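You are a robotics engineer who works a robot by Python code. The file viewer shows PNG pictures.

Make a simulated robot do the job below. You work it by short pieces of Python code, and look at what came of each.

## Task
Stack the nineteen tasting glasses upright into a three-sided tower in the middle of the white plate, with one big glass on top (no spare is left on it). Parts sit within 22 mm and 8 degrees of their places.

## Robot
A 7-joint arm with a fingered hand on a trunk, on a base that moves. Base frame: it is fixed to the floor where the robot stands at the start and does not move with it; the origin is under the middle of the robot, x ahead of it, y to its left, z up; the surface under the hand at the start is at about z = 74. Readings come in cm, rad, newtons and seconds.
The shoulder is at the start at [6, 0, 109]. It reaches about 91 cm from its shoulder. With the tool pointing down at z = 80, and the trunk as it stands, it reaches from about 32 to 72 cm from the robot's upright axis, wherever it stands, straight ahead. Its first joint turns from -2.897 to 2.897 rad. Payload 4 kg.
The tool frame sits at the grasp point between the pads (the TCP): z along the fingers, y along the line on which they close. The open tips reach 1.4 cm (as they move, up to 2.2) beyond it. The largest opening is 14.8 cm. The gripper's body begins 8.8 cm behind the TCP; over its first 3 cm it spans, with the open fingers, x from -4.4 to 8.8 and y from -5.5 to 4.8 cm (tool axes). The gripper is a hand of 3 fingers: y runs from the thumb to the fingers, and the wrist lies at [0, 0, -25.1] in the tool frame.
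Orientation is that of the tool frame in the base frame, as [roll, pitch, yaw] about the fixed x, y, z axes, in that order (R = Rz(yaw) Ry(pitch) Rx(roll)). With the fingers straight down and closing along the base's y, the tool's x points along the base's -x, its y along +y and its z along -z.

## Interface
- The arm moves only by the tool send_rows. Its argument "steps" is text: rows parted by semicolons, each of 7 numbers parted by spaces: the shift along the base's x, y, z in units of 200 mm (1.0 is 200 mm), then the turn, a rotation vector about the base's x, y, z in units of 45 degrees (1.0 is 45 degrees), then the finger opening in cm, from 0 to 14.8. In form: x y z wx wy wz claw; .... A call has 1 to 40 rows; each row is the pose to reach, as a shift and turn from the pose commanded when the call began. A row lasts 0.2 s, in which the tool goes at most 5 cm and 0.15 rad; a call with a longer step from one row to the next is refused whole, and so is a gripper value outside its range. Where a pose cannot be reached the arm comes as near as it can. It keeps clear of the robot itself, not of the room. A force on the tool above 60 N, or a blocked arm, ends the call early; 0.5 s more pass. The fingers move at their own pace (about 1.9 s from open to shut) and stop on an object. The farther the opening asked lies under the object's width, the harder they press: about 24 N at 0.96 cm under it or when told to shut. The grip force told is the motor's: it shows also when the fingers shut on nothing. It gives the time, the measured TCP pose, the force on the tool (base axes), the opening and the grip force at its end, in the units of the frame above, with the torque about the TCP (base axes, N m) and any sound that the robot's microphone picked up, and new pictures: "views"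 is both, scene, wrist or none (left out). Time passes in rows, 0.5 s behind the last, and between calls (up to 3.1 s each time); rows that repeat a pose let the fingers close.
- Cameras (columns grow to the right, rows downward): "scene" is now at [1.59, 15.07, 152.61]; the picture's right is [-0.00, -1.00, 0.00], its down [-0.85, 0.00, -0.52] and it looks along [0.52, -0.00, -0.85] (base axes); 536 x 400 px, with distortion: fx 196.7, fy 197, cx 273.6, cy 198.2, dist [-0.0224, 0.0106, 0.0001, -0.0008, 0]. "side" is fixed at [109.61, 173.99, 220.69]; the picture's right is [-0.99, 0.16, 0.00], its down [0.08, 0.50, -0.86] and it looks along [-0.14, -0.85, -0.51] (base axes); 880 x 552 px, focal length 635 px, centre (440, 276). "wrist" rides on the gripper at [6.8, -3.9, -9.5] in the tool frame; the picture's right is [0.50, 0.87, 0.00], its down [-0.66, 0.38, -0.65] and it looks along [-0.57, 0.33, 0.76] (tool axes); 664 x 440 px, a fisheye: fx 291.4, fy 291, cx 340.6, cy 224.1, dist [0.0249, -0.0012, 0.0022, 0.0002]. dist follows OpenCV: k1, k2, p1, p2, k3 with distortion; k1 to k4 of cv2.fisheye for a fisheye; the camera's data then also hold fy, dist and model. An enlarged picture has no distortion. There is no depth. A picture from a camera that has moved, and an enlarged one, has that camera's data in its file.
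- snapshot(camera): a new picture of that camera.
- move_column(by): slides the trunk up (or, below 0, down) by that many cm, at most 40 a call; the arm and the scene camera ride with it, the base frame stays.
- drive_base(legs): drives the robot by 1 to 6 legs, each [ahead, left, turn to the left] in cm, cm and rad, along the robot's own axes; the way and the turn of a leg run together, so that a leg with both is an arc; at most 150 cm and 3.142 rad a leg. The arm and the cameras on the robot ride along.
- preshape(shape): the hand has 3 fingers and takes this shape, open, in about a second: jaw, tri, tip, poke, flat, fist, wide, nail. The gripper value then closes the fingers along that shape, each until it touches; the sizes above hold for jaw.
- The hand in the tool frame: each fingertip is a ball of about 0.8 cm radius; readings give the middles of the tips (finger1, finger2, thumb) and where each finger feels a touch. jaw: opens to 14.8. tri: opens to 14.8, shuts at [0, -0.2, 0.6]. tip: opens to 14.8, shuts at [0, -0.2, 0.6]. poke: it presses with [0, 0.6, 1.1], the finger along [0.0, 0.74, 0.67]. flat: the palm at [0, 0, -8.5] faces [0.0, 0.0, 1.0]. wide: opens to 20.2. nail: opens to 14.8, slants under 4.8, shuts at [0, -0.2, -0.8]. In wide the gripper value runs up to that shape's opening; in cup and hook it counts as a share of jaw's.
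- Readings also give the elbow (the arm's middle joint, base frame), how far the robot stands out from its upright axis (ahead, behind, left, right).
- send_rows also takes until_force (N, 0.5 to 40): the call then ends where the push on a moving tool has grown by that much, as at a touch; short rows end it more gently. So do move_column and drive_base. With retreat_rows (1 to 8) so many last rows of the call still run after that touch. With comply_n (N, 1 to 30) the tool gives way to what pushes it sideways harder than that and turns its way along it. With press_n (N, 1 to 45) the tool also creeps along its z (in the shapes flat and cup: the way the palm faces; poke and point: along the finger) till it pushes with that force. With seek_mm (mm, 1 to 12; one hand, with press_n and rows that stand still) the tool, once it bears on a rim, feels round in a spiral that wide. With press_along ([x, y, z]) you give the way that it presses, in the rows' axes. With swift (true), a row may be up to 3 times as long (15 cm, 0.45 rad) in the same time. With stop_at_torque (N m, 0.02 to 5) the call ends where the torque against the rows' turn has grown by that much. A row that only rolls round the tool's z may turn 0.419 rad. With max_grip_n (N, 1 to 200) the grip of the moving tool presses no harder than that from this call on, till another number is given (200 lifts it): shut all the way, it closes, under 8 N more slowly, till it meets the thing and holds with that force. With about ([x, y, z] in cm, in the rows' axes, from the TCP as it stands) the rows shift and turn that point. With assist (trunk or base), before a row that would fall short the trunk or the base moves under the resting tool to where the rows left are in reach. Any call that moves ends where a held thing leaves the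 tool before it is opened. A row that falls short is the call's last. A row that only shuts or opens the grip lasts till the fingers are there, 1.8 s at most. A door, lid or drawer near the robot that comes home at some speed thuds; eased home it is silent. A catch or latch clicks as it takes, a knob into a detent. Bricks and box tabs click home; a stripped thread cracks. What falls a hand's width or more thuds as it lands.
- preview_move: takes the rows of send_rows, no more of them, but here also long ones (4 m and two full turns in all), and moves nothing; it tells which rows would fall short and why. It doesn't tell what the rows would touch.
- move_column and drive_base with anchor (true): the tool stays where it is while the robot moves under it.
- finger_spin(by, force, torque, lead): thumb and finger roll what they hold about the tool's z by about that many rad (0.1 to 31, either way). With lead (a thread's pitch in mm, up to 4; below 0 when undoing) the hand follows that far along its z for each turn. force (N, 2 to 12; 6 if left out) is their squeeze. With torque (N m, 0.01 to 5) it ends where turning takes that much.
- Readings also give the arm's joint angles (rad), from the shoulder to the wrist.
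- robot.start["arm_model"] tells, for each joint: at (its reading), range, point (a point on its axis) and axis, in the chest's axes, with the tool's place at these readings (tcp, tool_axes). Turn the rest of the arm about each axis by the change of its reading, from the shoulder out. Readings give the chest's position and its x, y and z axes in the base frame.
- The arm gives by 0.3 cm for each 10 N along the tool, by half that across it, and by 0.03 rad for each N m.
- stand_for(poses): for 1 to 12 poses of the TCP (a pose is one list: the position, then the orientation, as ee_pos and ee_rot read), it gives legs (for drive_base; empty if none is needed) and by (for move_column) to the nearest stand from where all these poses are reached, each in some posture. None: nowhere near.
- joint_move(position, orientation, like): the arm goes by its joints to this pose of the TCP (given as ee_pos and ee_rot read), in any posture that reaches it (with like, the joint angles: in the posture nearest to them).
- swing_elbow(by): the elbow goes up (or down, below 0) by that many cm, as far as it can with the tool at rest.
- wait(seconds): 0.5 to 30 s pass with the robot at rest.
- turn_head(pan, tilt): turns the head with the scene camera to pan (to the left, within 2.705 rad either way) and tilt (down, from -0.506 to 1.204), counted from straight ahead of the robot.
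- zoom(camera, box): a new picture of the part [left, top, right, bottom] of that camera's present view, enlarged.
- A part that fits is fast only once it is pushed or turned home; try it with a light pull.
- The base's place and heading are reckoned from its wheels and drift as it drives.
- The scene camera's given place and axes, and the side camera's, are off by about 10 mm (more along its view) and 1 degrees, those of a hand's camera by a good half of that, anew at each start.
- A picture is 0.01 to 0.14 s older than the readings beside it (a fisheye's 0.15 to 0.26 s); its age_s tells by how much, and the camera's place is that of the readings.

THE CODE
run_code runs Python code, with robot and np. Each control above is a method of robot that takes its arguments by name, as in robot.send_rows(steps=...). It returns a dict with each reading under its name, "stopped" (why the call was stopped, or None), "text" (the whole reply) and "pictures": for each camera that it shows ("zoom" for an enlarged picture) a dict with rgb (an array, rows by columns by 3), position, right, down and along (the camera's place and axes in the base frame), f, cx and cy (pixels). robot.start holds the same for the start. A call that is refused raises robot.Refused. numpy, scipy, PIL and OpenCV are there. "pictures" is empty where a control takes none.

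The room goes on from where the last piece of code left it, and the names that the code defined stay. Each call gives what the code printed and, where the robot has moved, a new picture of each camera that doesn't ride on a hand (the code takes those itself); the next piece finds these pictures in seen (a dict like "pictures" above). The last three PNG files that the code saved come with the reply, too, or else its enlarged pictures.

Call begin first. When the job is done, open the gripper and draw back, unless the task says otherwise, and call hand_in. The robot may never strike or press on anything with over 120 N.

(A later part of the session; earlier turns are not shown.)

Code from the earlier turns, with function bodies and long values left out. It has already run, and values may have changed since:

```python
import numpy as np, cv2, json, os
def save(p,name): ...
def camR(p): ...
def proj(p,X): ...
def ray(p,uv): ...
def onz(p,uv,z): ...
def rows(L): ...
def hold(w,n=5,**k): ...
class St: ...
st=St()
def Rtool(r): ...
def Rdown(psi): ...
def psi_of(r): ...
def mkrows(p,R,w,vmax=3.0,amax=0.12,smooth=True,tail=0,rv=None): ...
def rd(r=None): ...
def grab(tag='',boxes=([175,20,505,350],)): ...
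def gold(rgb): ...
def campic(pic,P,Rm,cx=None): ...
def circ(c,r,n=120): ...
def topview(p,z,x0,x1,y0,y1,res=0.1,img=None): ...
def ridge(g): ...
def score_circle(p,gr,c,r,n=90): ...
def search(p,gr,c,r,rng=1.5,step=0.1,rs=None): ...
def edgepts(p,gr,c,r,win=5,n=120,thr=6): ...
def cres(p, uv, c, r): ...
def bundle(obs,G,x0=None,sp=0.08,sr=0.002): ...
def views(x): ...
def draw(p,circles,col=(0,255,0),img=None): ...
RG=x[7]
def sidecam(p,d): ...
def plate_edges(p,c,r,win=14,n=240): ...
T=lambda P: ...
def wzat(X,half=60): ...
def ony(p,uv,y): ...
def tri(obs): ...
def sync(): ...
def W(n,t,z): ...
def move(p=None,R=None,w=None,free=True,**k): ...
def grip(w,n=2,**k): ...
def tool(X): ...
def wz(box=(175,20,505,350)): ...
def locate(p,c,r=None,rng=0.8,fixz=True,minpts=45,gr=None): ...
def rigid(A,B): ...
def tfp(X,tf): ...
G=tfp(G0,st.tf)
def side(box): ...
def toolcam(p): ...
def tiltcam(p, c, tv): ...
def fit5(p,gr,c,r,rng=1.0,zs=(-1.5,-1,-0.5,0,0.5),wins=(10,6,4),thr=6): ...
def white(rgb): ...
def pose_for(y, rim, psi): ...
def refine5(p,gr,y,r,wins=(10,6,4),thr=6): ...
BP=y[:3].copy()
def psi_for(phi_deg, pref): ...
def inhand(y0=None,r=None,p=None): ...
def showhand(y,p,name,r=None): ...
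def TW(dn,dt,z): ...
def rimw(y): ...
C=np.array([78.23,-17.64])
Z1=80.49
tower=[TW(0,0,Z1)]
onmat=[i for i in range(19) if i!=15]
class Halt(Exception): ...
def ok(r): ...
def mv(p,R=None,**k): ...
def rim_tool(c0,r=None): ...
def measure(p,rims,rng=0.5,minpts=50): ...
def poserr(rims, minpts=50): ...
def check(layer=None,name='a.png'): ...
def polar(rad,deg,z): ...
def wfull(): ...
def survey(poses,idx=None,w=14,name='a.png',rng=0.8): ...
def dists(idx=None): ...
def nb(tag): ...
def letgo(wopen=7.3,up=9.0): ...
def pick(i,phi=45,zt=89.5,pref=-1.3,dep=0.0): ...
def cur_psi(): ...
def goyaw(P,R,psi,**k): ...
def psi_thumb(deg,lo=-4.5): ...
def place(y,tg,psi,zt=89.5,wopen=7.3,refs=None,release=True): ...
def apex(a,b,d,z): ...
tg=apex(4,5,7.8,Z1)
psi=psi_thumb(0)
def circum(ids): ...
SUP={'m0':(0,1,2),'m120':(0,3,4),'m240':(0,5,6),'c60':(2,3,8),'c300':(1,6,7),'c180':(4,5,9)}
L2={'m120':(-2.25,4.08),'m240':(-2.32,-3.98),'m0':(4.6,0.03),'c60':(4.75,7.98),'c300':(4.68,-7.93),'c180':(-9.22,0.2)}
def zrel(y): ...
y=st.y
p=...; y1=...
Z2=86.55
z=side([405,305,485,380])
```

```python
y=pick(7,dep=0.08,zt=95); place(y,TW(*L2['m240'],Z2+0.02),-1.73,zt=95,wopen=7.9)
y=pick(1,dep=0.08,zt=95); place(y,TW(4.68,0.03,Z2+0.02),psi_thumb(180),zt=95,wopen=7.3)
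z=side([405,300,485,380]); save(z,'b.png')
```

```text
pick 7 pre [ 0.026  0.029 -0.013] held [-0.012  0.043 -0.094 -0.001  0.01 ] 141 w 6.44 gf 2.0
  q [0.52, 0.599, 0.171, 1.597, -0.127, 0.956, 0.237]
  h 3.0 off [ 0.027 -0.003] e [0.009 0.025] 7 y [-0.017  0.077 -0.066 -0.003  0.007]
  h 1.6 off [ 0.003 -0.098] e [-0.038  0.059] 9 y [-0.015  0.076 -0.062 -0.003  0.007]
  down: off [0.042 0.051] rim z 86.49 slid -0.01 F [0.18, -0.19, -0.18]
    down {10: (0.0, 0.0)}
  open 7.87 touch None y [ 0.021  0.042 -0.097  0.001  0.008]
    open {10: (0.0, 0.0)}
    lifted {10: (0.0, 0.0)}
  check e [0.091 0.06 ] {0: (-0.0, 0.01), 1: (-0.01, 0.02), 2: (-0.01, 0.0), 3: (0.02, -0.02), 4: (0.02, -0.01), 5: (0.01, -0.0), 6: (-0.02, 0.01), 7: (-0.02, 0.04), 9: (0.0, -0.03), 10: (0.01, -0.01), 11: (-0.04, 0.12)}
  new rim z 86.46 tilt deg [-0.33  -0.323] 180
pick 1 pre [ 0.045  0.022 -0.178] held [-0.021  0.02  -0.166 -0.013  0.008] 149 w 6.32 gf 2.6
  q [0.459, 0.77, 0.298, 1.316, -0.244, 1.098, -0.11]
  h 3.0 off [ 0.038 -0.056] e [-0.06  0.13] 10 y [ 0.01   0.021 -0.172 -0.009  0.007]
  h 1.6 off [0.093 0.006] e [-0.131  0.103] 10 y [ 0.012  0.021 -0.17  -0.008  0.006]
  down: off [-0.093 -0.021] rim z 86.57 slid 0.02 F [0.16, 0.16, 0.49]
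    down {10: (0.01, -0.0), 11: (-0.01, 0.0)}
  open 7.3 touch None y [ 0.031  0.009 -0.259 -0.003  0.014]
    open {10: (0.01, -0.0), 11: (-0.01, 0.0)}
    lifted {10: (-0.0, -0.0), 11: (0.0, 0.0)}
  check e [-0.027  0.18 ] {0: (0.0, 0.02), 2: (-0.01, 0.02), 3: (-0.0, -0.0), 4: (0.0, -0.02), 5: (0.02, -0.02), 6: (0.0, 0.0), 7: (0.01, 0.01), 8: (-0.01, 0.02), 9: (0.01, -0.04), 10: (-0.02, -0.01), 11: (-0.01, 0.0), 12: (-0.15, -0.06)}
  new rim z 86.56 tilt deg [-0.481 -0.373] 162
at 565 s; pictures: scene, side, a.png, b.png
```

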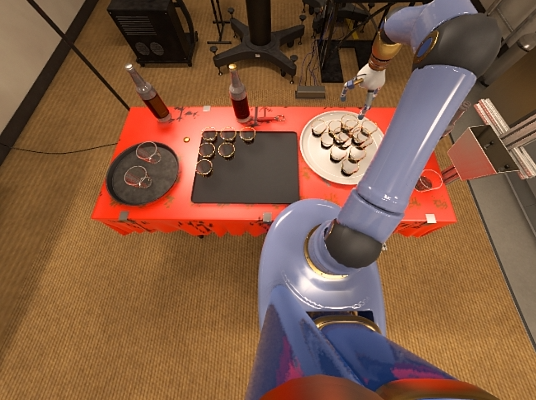

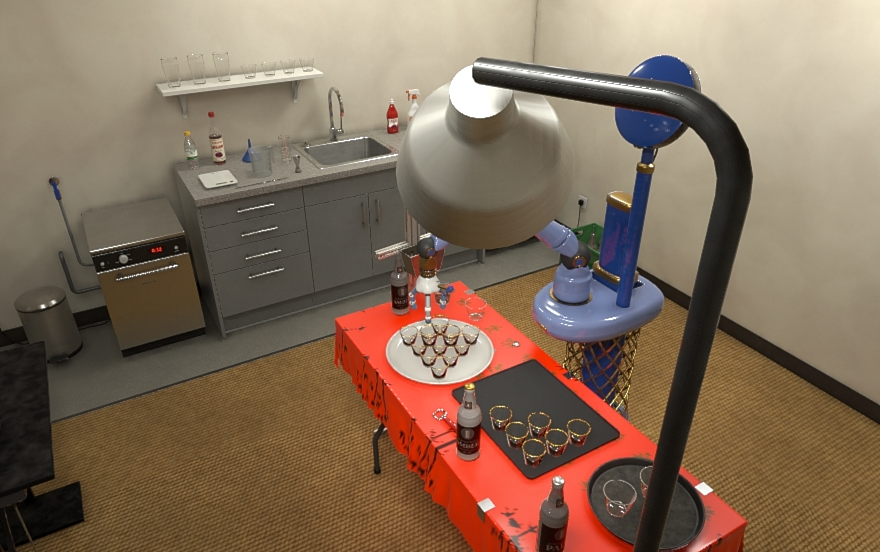

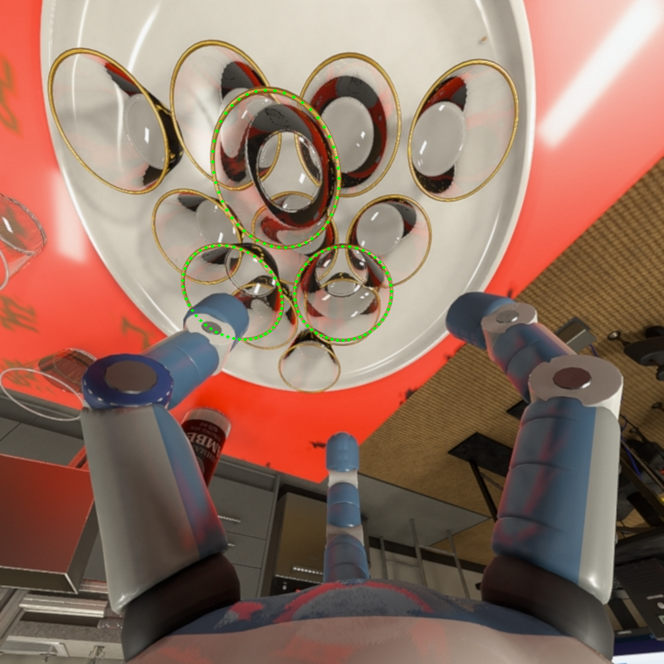

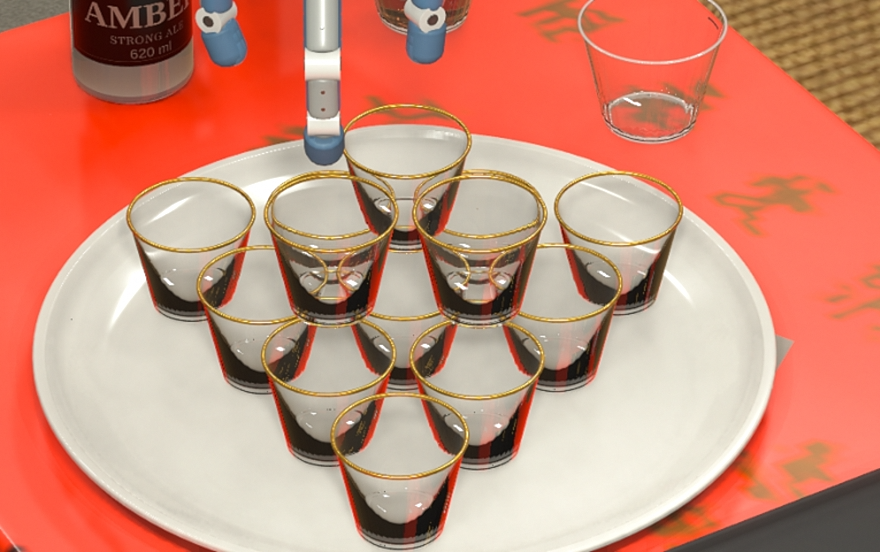

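```python
print([T(tower[k][:2]-C)[0] for k in (10,11,12)]); dists([10,11,12])
for k in ('c300','c60','c180'):
    t_=TW(*L2[k],Z2); print(k,[round(np.linalg.norm(t_[:2]-tower[j][:2]),2) for j in (10,11,12)])
y=pick(14,dep=0.08,zt=95); place(y,TW(4.67,-7.88,Z2+0.02),psi_thumb(120),zt=95,wopen=7.3)
y=pick(8,dep=0.08,zt=95); place(y,TW(4.76,7.95,Z2+0.02),psi_thumb(240),zt=95,wopen=7.3)
z=side([405,295,485,380]); save(z,'b.png')
```

```text
[array([-2.223,  4.04 ]), array([-2.313, -3.858]), array([4.516, 0.027])]
{(10, 11): 7.9, (10, 12): 7.84, (11, 12): 7.86}
c300 [np.float64(13.82), np.float64(8.09), np.float64(7.96)]
c60 [np.float64(8.01), np.float64(13.78), np.float64(7.96)]
c180 [np.float64(7.98), np.float64(8.01), np.float64(13.74)]
pick 14 pre [-0.015 -0.009 -0.12 ] held [-0.026  0.008 -0.199  0.013 -0.003] 147 w 6.36 gf 1.9
  q [0.452, 0.822, 0.066, 1.182, -0.058, 1.127, 0.682]
  h 3.0 off [-0.137 -0.069] e [0.141 0.064] 8 y [-0.043  0.021 -0.224 -0.007  0.005]
  h 1.6 off [0.173 0.059] e [-0.031 -0.018] 7 y [-0.044  0.022 -0.222 -0.007  0.005]
  down: off [-0.102 -0.068] rim z 86.54 slid 0.03 F [0.01, -0.06, 0.68]
    down {10: (-0.01, -0.01), 11: (0.02, 0.03), 12: (0.0, 0.0)}
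  open 7.27 touch None y [-0.048  0.015 -0.319 -0.003  0.013]
    open {10: (-0.04, -0.01), 11: (0.0, 0.01), 12: (0.0, 0.0)}
    lifted {10: (-0.09, 0.13), 11: (0.0, 0.0), 12: (0.04, -0.02)}
  check e [-0.02   0.048] {1: (0.03, 0.03), 2: (-0.0, 0.03), 3: (-0.0, 0.0), 4: (-0.06, 0.17), 6: (0.04, -0.05), 7: (0.05, -0.03), 9: (-0.07, -0.07), 10: (-0.04, 0.01), 11: (0.0, -0.03), 12: (0.04, -0.0), 13: (-0.07, -0.07)}
  new rim z 86.65 tilt deg [-0.129  0.019] 178
pick 8 pre [ 0.09  -0.001 -0.018] held [ 0.001 -0.001 -0.074  0.013  0.016] 142 w 6.48 gf 1.8
  q [0.515, 0.756, 0.579, 1.435, -0.442, 1.058, -0.887]
  h 3.0 off [ 0.093 -0.084] e [0.069 0.075] 7 y [-0.088  0.022  0.046 -0.015  0.015]
  h 1.6 off [ 0.032 -0.144] e [-0.026  0.129] 7 y [-0.09   0.024  0.049 -0.017  0.016]
  down: off [-0.069  0.069] rim z 86.51 slid -0.03 F [0.21, 0.52, -0.26]
    down {10: (0.01, -0.02), 11: (0.0, 0.02), 12: (-0.0, -0.02), 13: (-0.08, 0.04)}
  open 7.27 touch None y [-0.029 -0.126  0.095 -0.033  0.01 ]
    open {10: (0.01, -0.02), 11: (0.0, 0.02), 12: (-0.0, -0.02), 13: (-0.08, 0.05)}
    lifted {10: (0.0, -0.05), 11: (0.0, 0.03), 12: (-0.0, -0.03), 13: (-0.11, 0.07)}
  check e [-0.001  0.087] {2: (-0.02, 0.01), 3: (0.01, -0.01), 4: (0.0, -0.02), 5: (0.01, -0.02), 8: (0.01, -0.01), 10: (-0.02, 0.0), 11: (-0.02, 0.01), 12: (0.0, 0.0), 13: (-0.05, 0.02), 14: (-0.22, -0.06)}
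  new rim z 86.56 tilt deg [-0.176 -0.07 ] 179
at 624 s; pictures: scene, side, a.png, b.png
```

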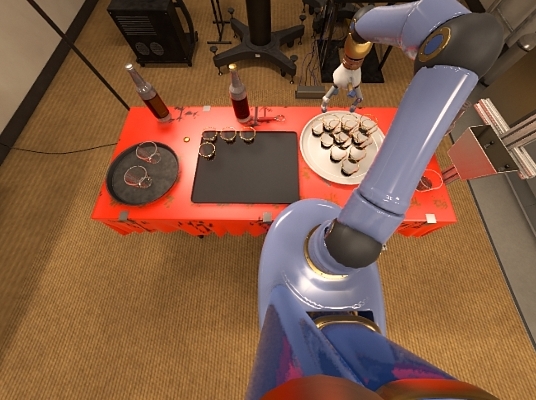

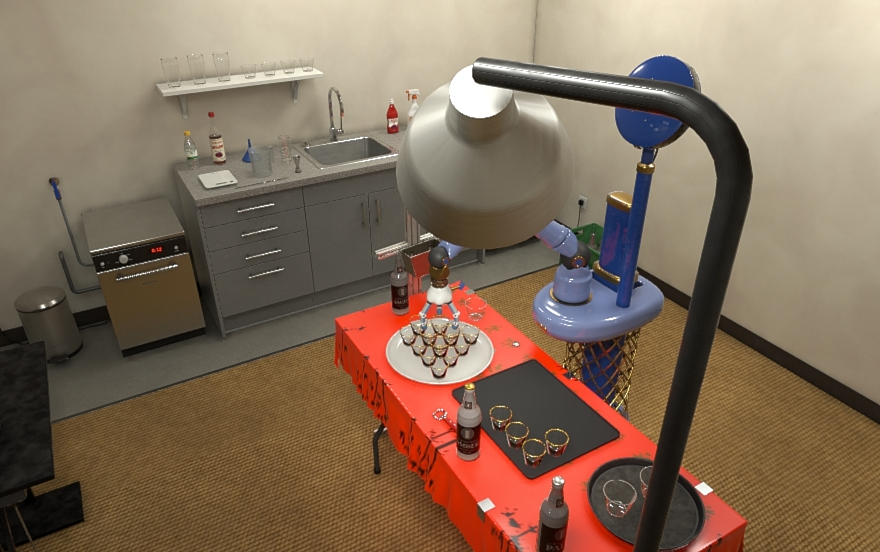

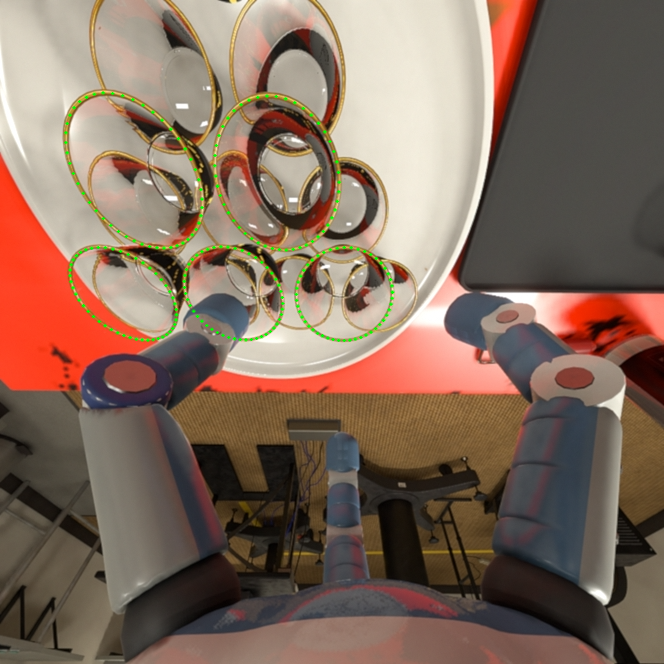

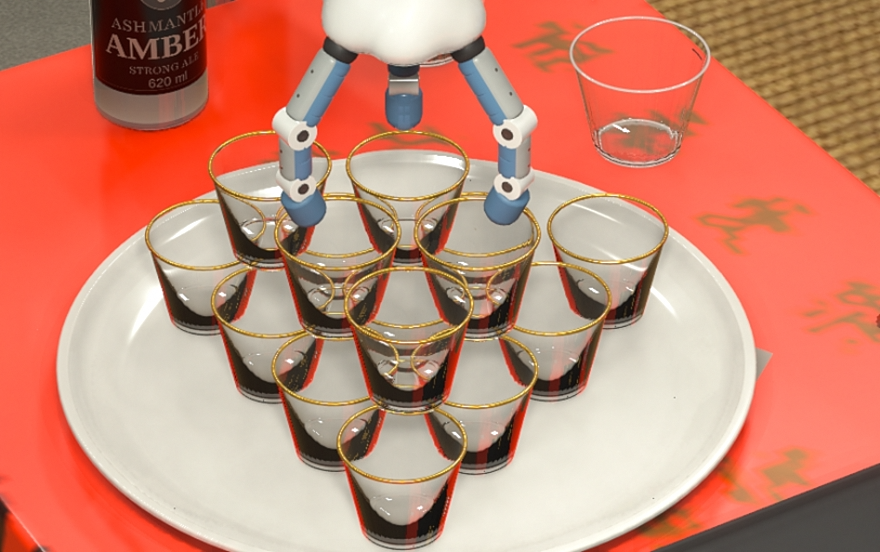

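```python
y=pick(2,dep=0.08,zt=95)
mv(TW(-12,10,95.5),Rdown(-3.0),vmax=3,tail=1)
place(y,TW(-9.2,0.2,Z2+0.02),psi_thumb(0),zt=95,wopen=7.3)
mv(TW(-8,0,99),Rdown(-3.0),vmax=3,tail=1)
for k in range(10,16): tower[k][2]=Z2
pp=survey([(-3,0,101,-2.3),(0,-2,101,-1.2),(0,2,101,-0.2),(1,0,101,-3.2)],idx=list(range(10,16)),rng=0.5); dists(list(range(10,16)))
z=side([400,290,490,385]); save(draw(z,[(c,RG) for c in tower]),'b.png')
```

```text
pick 2 pre [-0.091 -0.01  -0.042] held [-0.029  0.006 -0.182  0.002  0.003] 147 w 6.46 gf 1.7
  q [0.054, 0.429, -0.382, 1.922, 0.216, 0.833, 2.604]
  h 3.0 off [-0.097 -0.02 ] e [0.057 0.007] 7 y [-0.058  0.056 -0.103  0.002 -0.017]
  h 1.6 off [ 0.036 -0.073] e [0.019 0.057] 7 y [-0.04   0.051 -0.059  0.007 -0.031]
  down: off [0.04  0.096] rim z 86.51 slid 0.00 F [-0.01, 0.06, -0.19]
    down {10: (0.03, 0.03), 11: (0.0, 0.01), 12: (-0.01, -0.01), 14: (-0.0, -0.09)}
  open 7.25 touch None y [ 0.059  0.035 -0.044  0.004 -0.036]
    open {10: (0.03, 0.03), 11: (0.0, 0.01), 12: (-0.01, -0.01), 14: (-0.0, -0.08)}
    lifted {10: (-0.03, 0.03), 11: (-0.05, -0.01), 12: (0.03, -0.01), 14: (0.04, 0.01)}
  check e [-0.055  0.146] {1: (-0.02, 0.03), 2: (0.21, -0.09), 4: (0.0, 0.0), 5: (-0.01, 0.01), 6: (0.01, 0.0), 9: (-0.01, 0.02), 10: (-0.0, -0.0), 11: (-0.01, -0.02), 12: (0.01, -0.03), 14: (0.02, -0.0), 15: (0.12, -0.06)}
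  new rim z 86.55 tilt deg [0.584 0.154] 180
10 moved [-0.015  0.081] at [-2.208  4.121] views 4
11 moved [-0.012  0.068] at [-2.299 -3.79 ] views 4
12 moved [0.012 0.071] at [4.553 0.088] views 4
13 moved [-0.04   0.088] at [ 4.578 -7.826] views 4
14 moved [0.011 0.08 ] at [4.57  8.045] views 4
15 moved [-0.019  0.072] at [-9.107  0.173] views 4
{(10, 11): 7.91, (10, 12): 7.87, (10, 14): 7.83, (10, 15): 7.95, (11, 12): 7.87, (11, 13): 7.97, (11, 15): 7.88, (12, 13): 7.91, (12, 14): 7.96}
at 671 s; pictures: scene, side, a.png, b.png
```

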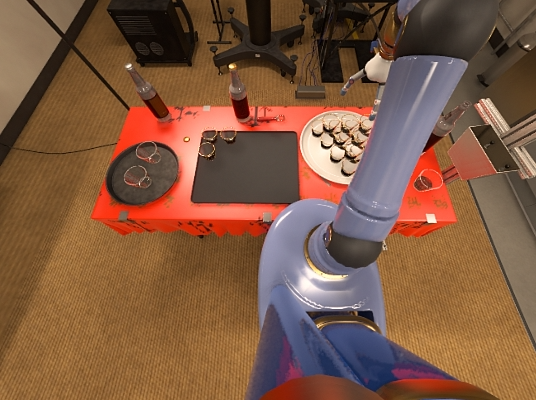

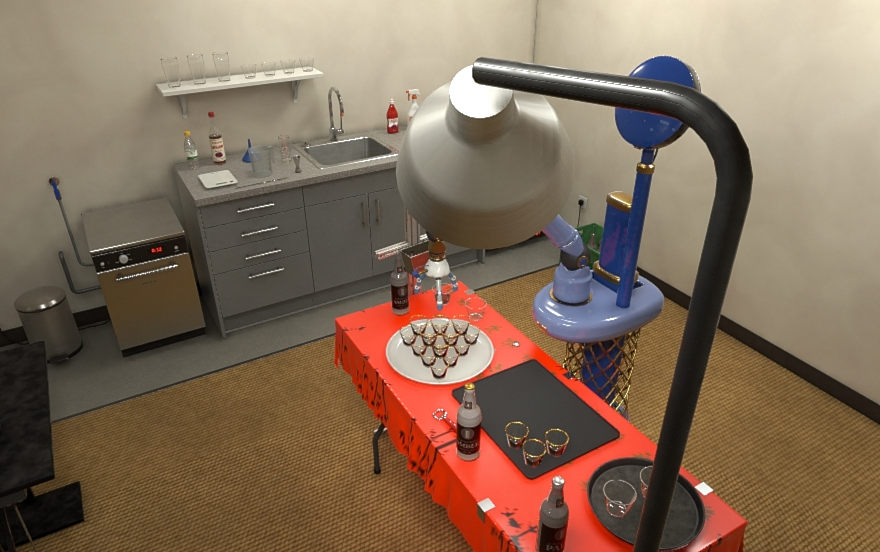

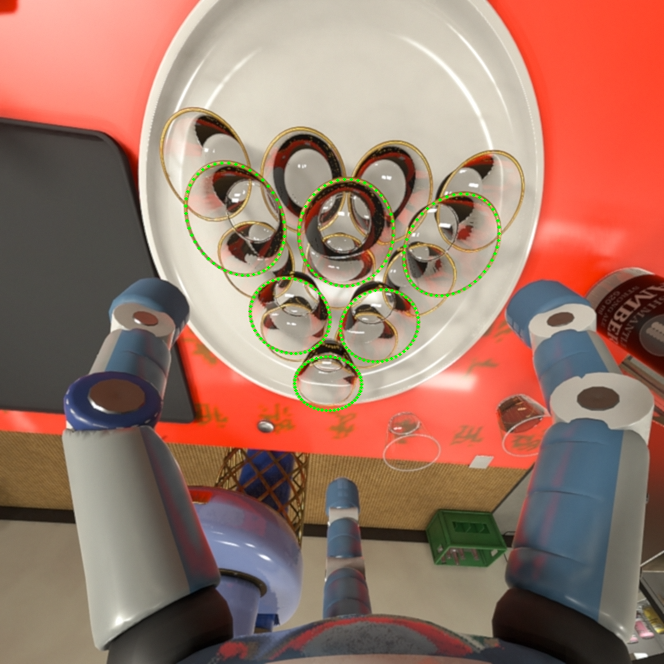

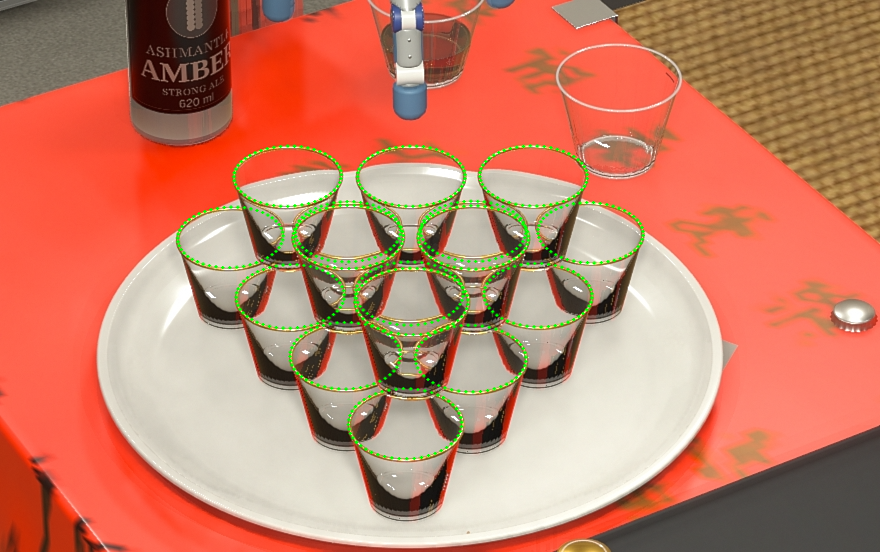

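```python
for k in range(10): tower[k][:2]+=[-0.01,0.075]
mv(W(55,-20,102),Rdown(-1.5),w=12,vmax=4,tail=1)
r=robot.drive_base(legs=[[0,11.5,0]]); st.r=r; print(r['stopped'],r['robot x, y, heading'],T(np.array(r['robot x, y, heading'])),r['chest position']); sync(); st.n=1
AA=[];BB=[]
for P_,a in [(W(62,8,95),-1.2),(W(62,10,93),-0.4),(TW(-1,0,101),-1.2),(TW(0,0,101),-2.3),(TW(0,2,101),-0.3)]:
    if P_[2]>100 and st.p[2]<100: mv([st.p[0],st.p[1],101],vmax=3)
    mv(P_,Rdown(a),w=14,vmax=4,tail=2); p=wz((130,0,550,380)); d=[]
    for c in ([G[i] for i in onmat] if P_[2]<100 else tower[10:]):
        o=locate(p,c,rng=1.0,minpts=70)
        if o: AA.append(c);BB.append(o[0]); d.append(o[0][:2]-c[:2])
    print(len(d),np.mean(d,0),np.std(d,0))
tf=rigid(np.array(AA),np.array(BB)); print(tf, np.std(tfp(np.array(AA),tf)-np.array(BB),0))
save(draw(p,[(tfp(c,tf),RG) for c in tower[10:]]),'a.png')
```

```text
None [17.49, -13.03, 0.381] [[ 11.686 -18.415]] [17.35, -13.15, 109.9]
3 [-0.077  0.108] [0.02 0.02]
3 [0.018 0.168] [0.013 0.015]
6 [0.035 0.041] [0.037 0.036]
6 [ 0.03  -0.075] [0.023 0.02 ]
6 [-0.061  0.037] [0.031 0.018]
(np.float64(-0.00020019588956730284), array([[ 1.,  0.],
       [-0.,  1.]]), array([-0.006,  0.05 ])) [0.056 0.079 0.   ]
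at 695 s; pictures: scene, side, a.png
```

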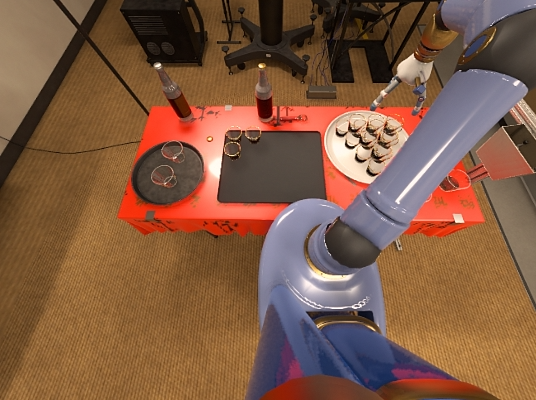

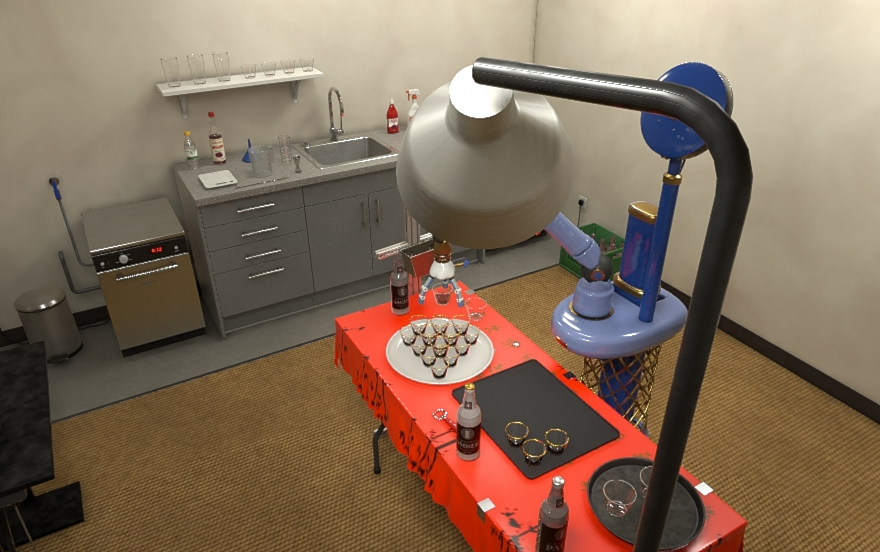

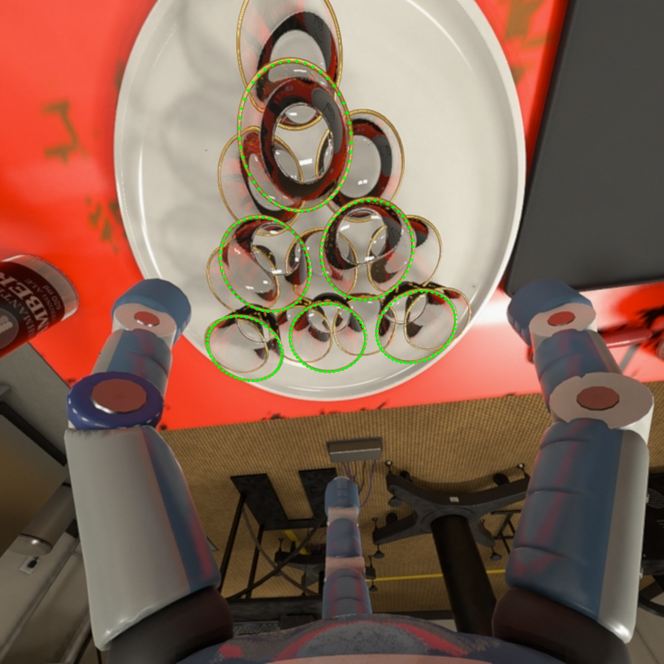

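```python
Z3=Z2+6.06
def cen(ids,z,out=0.0):
    c=np.mean([tower[k][:2] for k in ids],0); m=np.mean([tower[k][:2] for k in range(10,16)],0)
    c=c+out*(c-m)/np.linalg.norm(c-m); return np.r_[c,z]
def fetch(i):
    mv(W(58,-12,101.5),Rdown(-1.47),w=8.4,vmax=4,tail=0)
    mv(W(60,2,93),vmax=4,tail=1)
    y=pick(i,dep=0.08,zt=91)
    mv(W(58,-12,101.5),vmax=3,tail=1)
    return y
y=fetch(9); place(y,cen((10,11,15),Z3+0.02,0.03),-1.5,zt=101,wopen=7.9,refs=tower[10:])
y=fetch(3); place(y,cen((11,12,13),Z3+0.02,0.03),-0.68,zt=101,wopen=7.9,refs=tower[10:])
z=side([400,285,490,385]); save(z,'b.png')
```

```text
pick 9 pre [ 0.039 -0.038 -0.152] held [-0.058  0.038 -0.118  0.009  0.007] 147 w 6.41 gf 2.2
  q [0.627, 0.555, 0.126, 1.468, -0.08, 1.115, -0.173]
  h 3.0 off [0.111 0.041] e [-0.114 -0.005] 5 y [-0.056  0.036 -0.097  0.005  0.004]
  h 1.6 off [0.045 0.078] e [-0.113  0.027] 5 y [-0.004  0.018 -0.151  0.009 -0.006]
  down: off [-0.05  -0.028] rim z 92.59 slid -0.03 F [0.33, -0.04, 0.26]
  open 7.79 touch None y [-0.01   0.013 -0.171  0.01  -0.01 ]
  check e [ 0.023 -0.086] {2: (-0.01, 0.03), 3: (0.01, 0.03), 4: (-0.03, -0.02), 8: (0.01, 0.06), 9: (-0.08, -0.09), 10: (0.0, 0.01), 11: (-0.05, -0.15), 12: (0.03, 0.0), 13: (0.09, -0.06), 14: (0.03, 0.04), 15: (-0.02, -0.04), 16: (-0.1, -0.03)}
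  new rim z 92.76 tilt deg [-0.24   0.088] 175
pick 3 pre [ 0.121  0.009 -0.146] held [-0.024 -0.011 -0.1   -0.     0.024] 141 w 6.45 gf 2.1
  q [0.677, 0.827, 0.288, 1.005, -0.236, 1.316, -0.934]
  h 3.0 off [ 0.026 -0.065] e [0.014 0.007] 5 y [ 0.012 -0.001 -0.138  0.004  0.019]
  h 1.6 off [ 0.098 -0.024] e [-0.067  0.053] 6 y [ 0.012 -0.003 -0.14   0.003  0.02 ]
  down: off [-0.06  -0.075] rim z 92.65 slid 0.03 F [0.03, 0.14, 0.88]
    down {16: (0.0, 0.0)}
  open 7.81 touch None y [ 0.03   0.021 -0.171  0.002  0.015]
    open {16: (0.0, 0.0)}
    lifted {16: (0.0, 0.0)}
  check e [0.073 0.193] {2: (0.0, 0.01), 3: (-0.01, 0.05), 10: (-0.02, 0.0), 11: (-0.02, -0.03), 12: (0.0, -0.01), 13: (0.04, 0.0), 14: (0.0, 0.03), 15: (0.01, -0.03), 16: (-0.01, -0.0), 17: (-0.05, -0.11)}
  new rim z 92.72 tilt deg [-0.19   0.031] 169
at 760 s; pictures: scene, side, a.png, b.png
```

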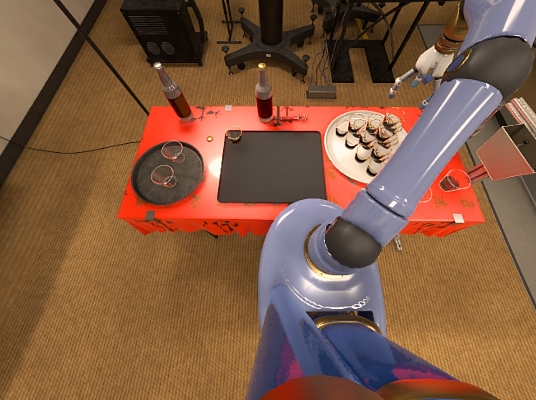

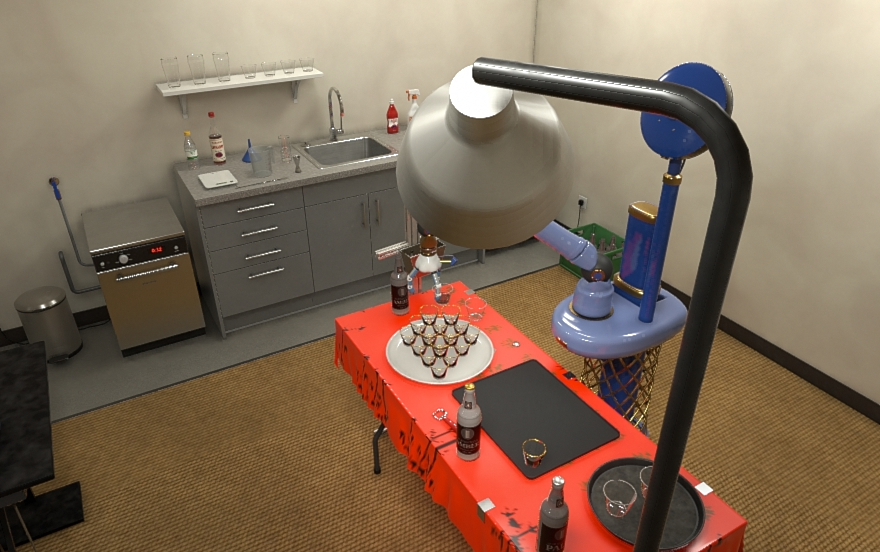

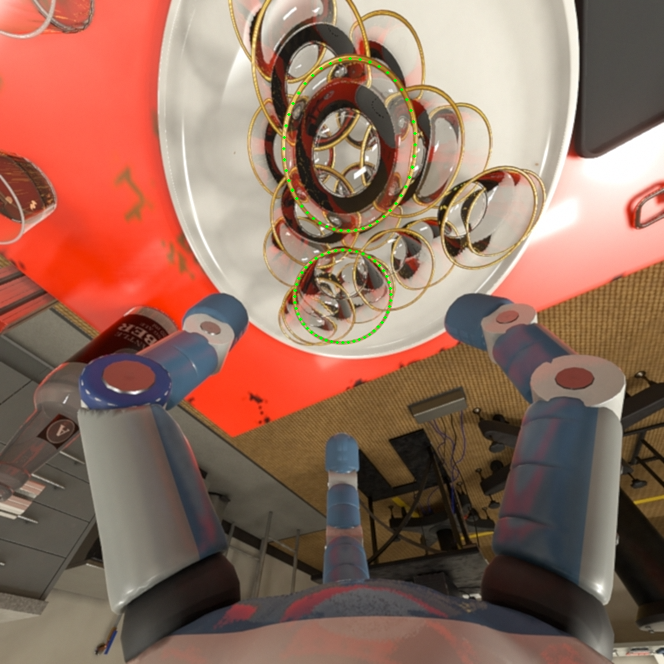

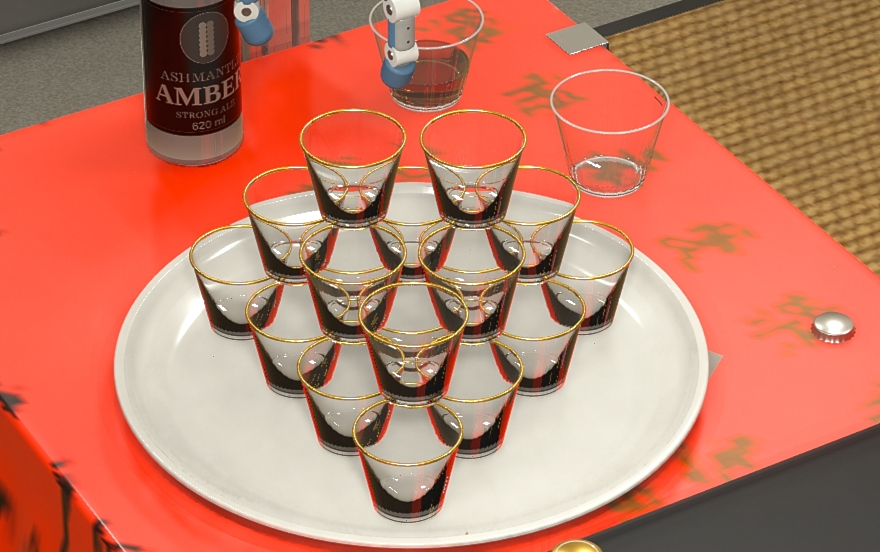

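```python
Z3=92.65
for k in (16,17): tower[k][2]=Z3
tg=cen((10,12,14),Z3+0.02,0.03); print([np.linalg.norm(tg[:2]-tower[k][:2]) for k in (16,17)])
y=fetch(4); place(y,tg,psi_thumb(240),zt=101,wopen=7.3,refs=tower[10:])
tower[18][2]=Z3
pp=survey([(-2,0,105,-1.0),(-1,0,105,-2.2)],idx=[16,17,18],rng=0.5); dists([16,17,18])
z=side([400,285,490,385]); save(z,'b.png')
```

```text
[np.float64(8.02507917012446), np.float64(8.066967413491083)]
pick 4 pre [ 0.033 -0.028 -0.038] held [ 0.045  0.019 -0.131  0.007  0.009] 145 w 6.37 gf 1.8
  q [0.668, 0.726, 0.429, 1.225, -0.293, 1.241, -1.274]
  h 3.0 off [0.127 0.073] e [-0.072 -0.021] 4 y [-0.006  0.079 -0.06  -0.006 -0.005]
  h 1.6 off [-0.065 -0.031] e [-0.055  0.027] 4 y [-0.031  0.083 -0.029 -0.004  0.   ]
  down: off [-0.027 -0.037] rim z 92.63 slid -0.00 F [-0.15, 0.04, -0.3]
    down {16: (0.02, -0.02), 17: (-0.02, 0.02)}
  open 7.23 touch None y [ 0.022  0.123  0.097 -0.011 -0.011]
    open {16: (0.02, -0.02), 17: (-0.02, 0.02)}
    lifted {16: (0.01, -0.0), 17: (-0.01, 0.0)}
  check e [ 0.007 -0.012] {3: (0.01, 0.0), 4: (0.0, -0.03), 8: (0.02, 0.03), 10: (0.0, -0.01), 11: (-0.03, -0.01), 12: (-0.0, 0.0), 14: (-0.01, -0.0), 15: (0.01, -0.01), 16: (-0.01, 0.02), 17: (-0.02, 0.03), 18: (-0.18, 0.0)}
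  new rim z 92.68 tilt deg [-0.136 -0.302] 175
16 moved [0.021 0.009] at [-4.65   0.172] views 2
17 moved [0.012 0.034] at [ 2.225 -3.927] views 2
18 moved [ 0.037 -0.001] at [2.188 4.161] views 2
{(16, 17): 8.0, (16, 18): 7.92, (17, 18): 8.09}
at 797 s; pictures: scene, side, a.png, b.png
```

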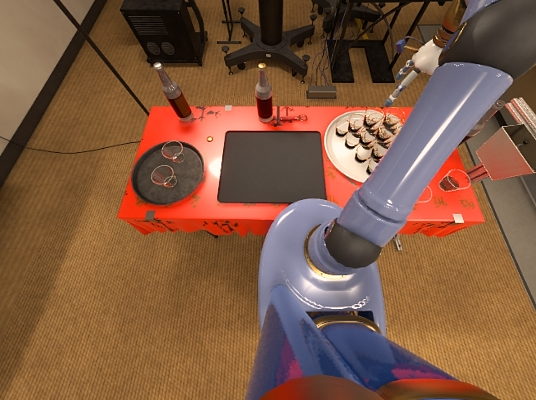

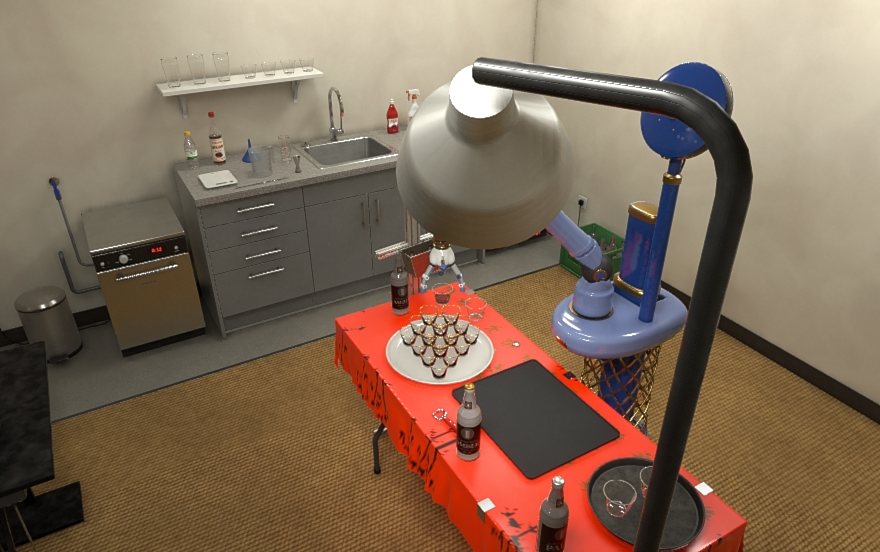

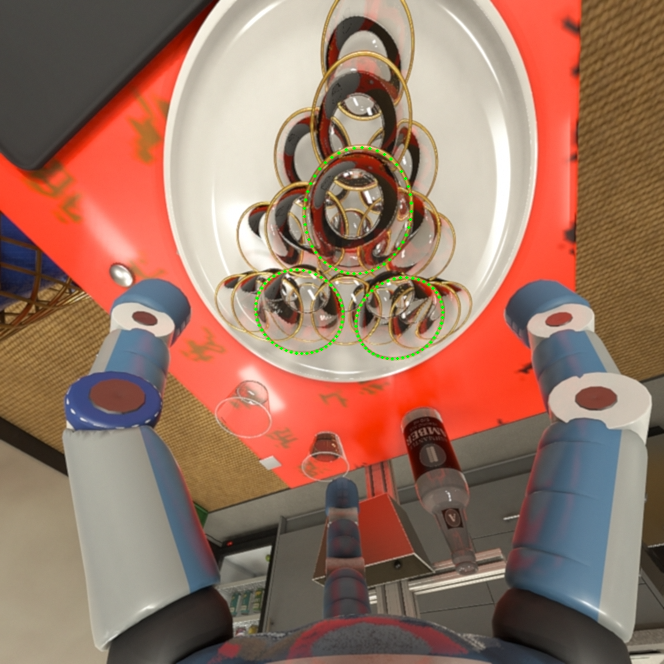

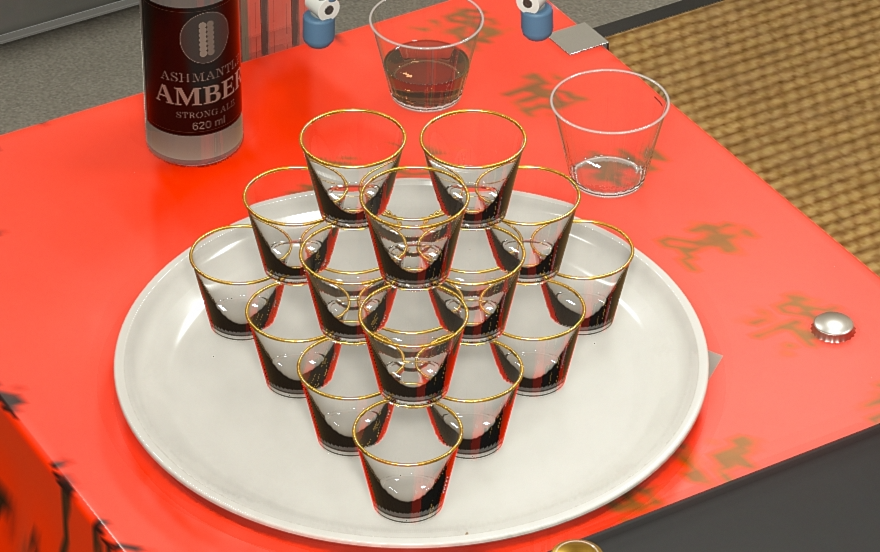

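```python
RB=4.33
def bigfit(y0,search_=False):
    p=wz((200,90,500,390)); q=toolcam(p); gr=ridge(white(p['rgb']))
    if search_:
        o=search(q,gr,y0[:3],RB,rng=0.6,step=0.06); y0=np.r_[o[1],0,0]
    y,n=refine5(q,gr,y0,RB,wins=(12,9,6,5)); return y,n,p
mv(W(48,-50,104),Rdown(-1.2),w=10.6,vmax=3.5)
mv([BP[0],BP[1],96],vmax=3.5)
mv([BP[0],BP[1],83.3],vmax=3,tail=2); rd()
y,n,p=bigfit(np.array([0,0,2.5,0,0]),True); print(y,n); showhand(y,p,'a.png',RB)
assert n>130 and np.hypot(*y[:2])<0.6
mv(st.p+st.R.apply([y[0],y[1],y[2]+0.2]),vmax=1.0,tail=2)
y,n,p=bigfit(np.array([0,0,-0.2,0,0]),True); print(y,n)
r=grip(6.5,4,max_grip_n=2); rd(); print(r['fingertips'],r.get('touch'))
y,n,p=bigfit(y); print(y,n)
mv(st.p+[0,0,1.5],vmax=0.8,free=False); r=mv(st.p+[0,0,6],vmax=2,tail=2)
y,n,p=bigfit(y); print(y,n,r['width'],r['gripper_force']); showhand(y,p,'b.png',RB)
```

```text
t 803.6 pos [59.61, -40.3, 83.25] rot [-3.137, -0.004, 1.939] F [-0.3, 0.5, 0.5] w 10.53 gf 0.0 q [1.11, 0.737, 0.072, 1.778, -0.086, 0.635, -0.974]
[ 0.106  0.032  2.463 -0.003 -0.004] 174
[ 0.054  0.062 -0.058 -0.003 -0.005] 162
t 806.5 pos [59.65, -40.24, 80.81] rot [-3.137, -0.004, 1.939] F [0.1, -0.1, -0.5] w 8.34 gf 1.9 q [1.107, 0.792, 0.066, 1.775, -0.091, 0.583, -0.97]
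[[4.01, 2.33, 0.65], [-3.97, 2.3, 0.57], [-0.04, -5.26, 0.62]] [[3.55, 1.98, 0.41], [-3.59, 1.87, 0.42], [-0.07, -4.85, -0.24]]
[-0.007 -0.338 -0.224 -0.014 -0.005] 164
[-0.012 -0.335 -0.212 -0.018 -0.005] 164 8.34 2.0
at 809 s; pictures: scene, side, a.png, b.png
```

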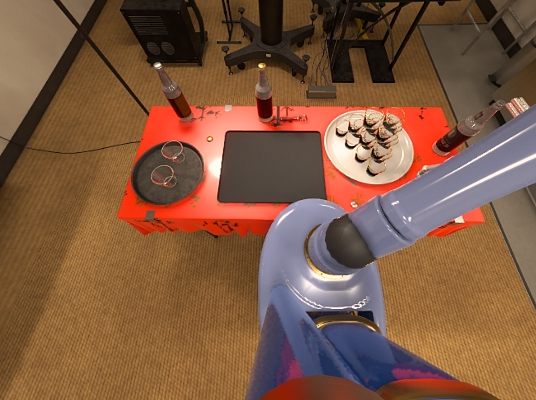

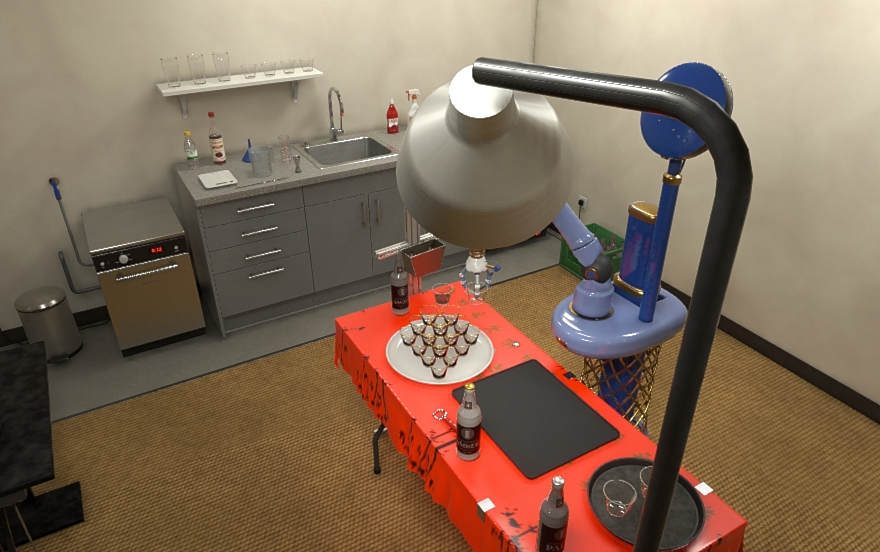

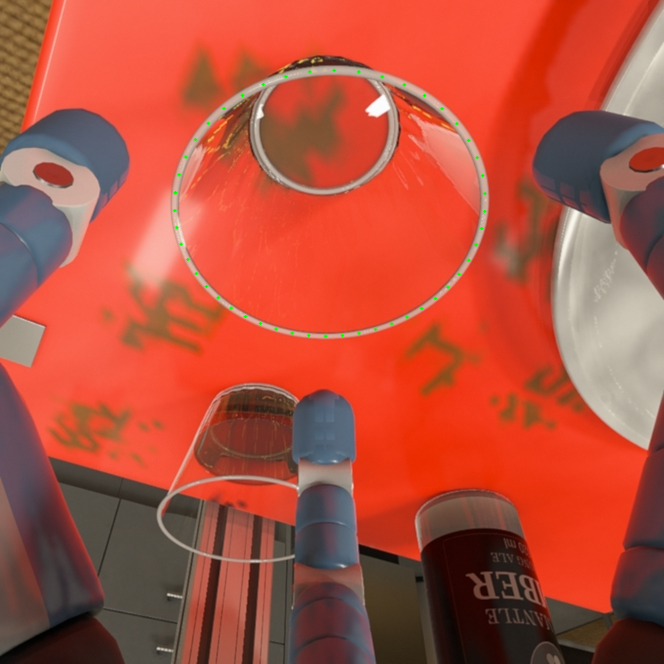

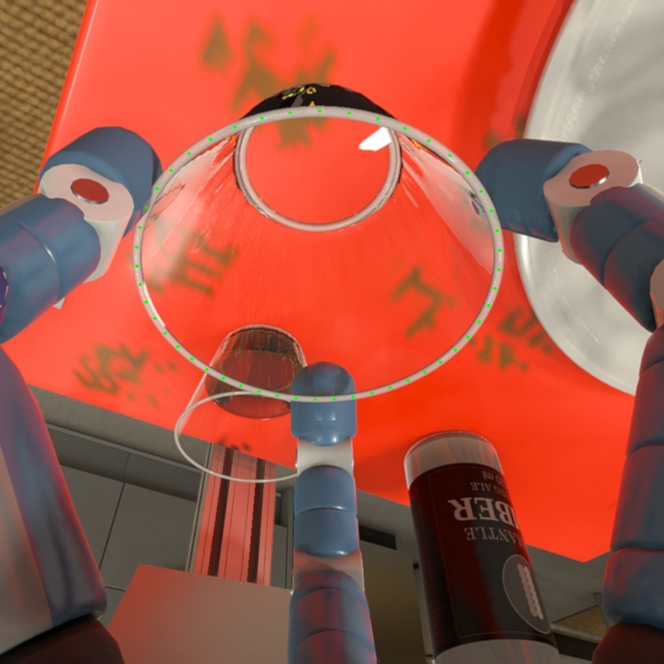

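```python
r=mv([st.p[0],st.p[1],103],vmax=2.5,tail=2); y,n,p=bigfit(y); print(y,n,r['width'],r.get('touch'))
assert n>120 and abs(y[2])<1.3 and np.hypot(y[3],y[4])<0.1
ZB=Z3+6.08+0.88; tg=np.r_[np.mean([tower[k][:2] for k in (16,17,18)],0),ZB]; psi=-1.2
P,R=pose_for(y,[tg[0],tg[1],ZB+3],psi); r=mv(P,R,vmax=2.0,tail=2); print(r['width'],r.get('touch'))
y1,n,p=bigfit(y); print(y1,n); showhand(y1,p,'a.png',RB)
e,f,m=poserr(tower[10:]); print(e,len(m),'off',(f['P']+f['Rm']@y1[:3])[:2]-e-tg[:2])
z=side([400,265,490,365]); save(draw(z,[(f['P']+f['Rm']@y1[:3],RB)]),'b.png')
```

```text
[-0.012 -0.344 -0.216 -0.019 -0.007] 163 8.34 [[3.48, 2.02, 0.34], [-3.52, 1.93, 0.43], [-0.14, -4.79, -0.13]]
8.33 [[3.47, 1.91, 0.42], [-3.46, 1.92, 0.37], [-0.09, -4.78, -0.17]]
[-0.021 -0.351 -0.214 -0.016 -0.006] 165
[-0.158  0.008] 7 off [ 0.189 -0.026]
at 817 s; pictures: scene, side, a.png, b.png
```

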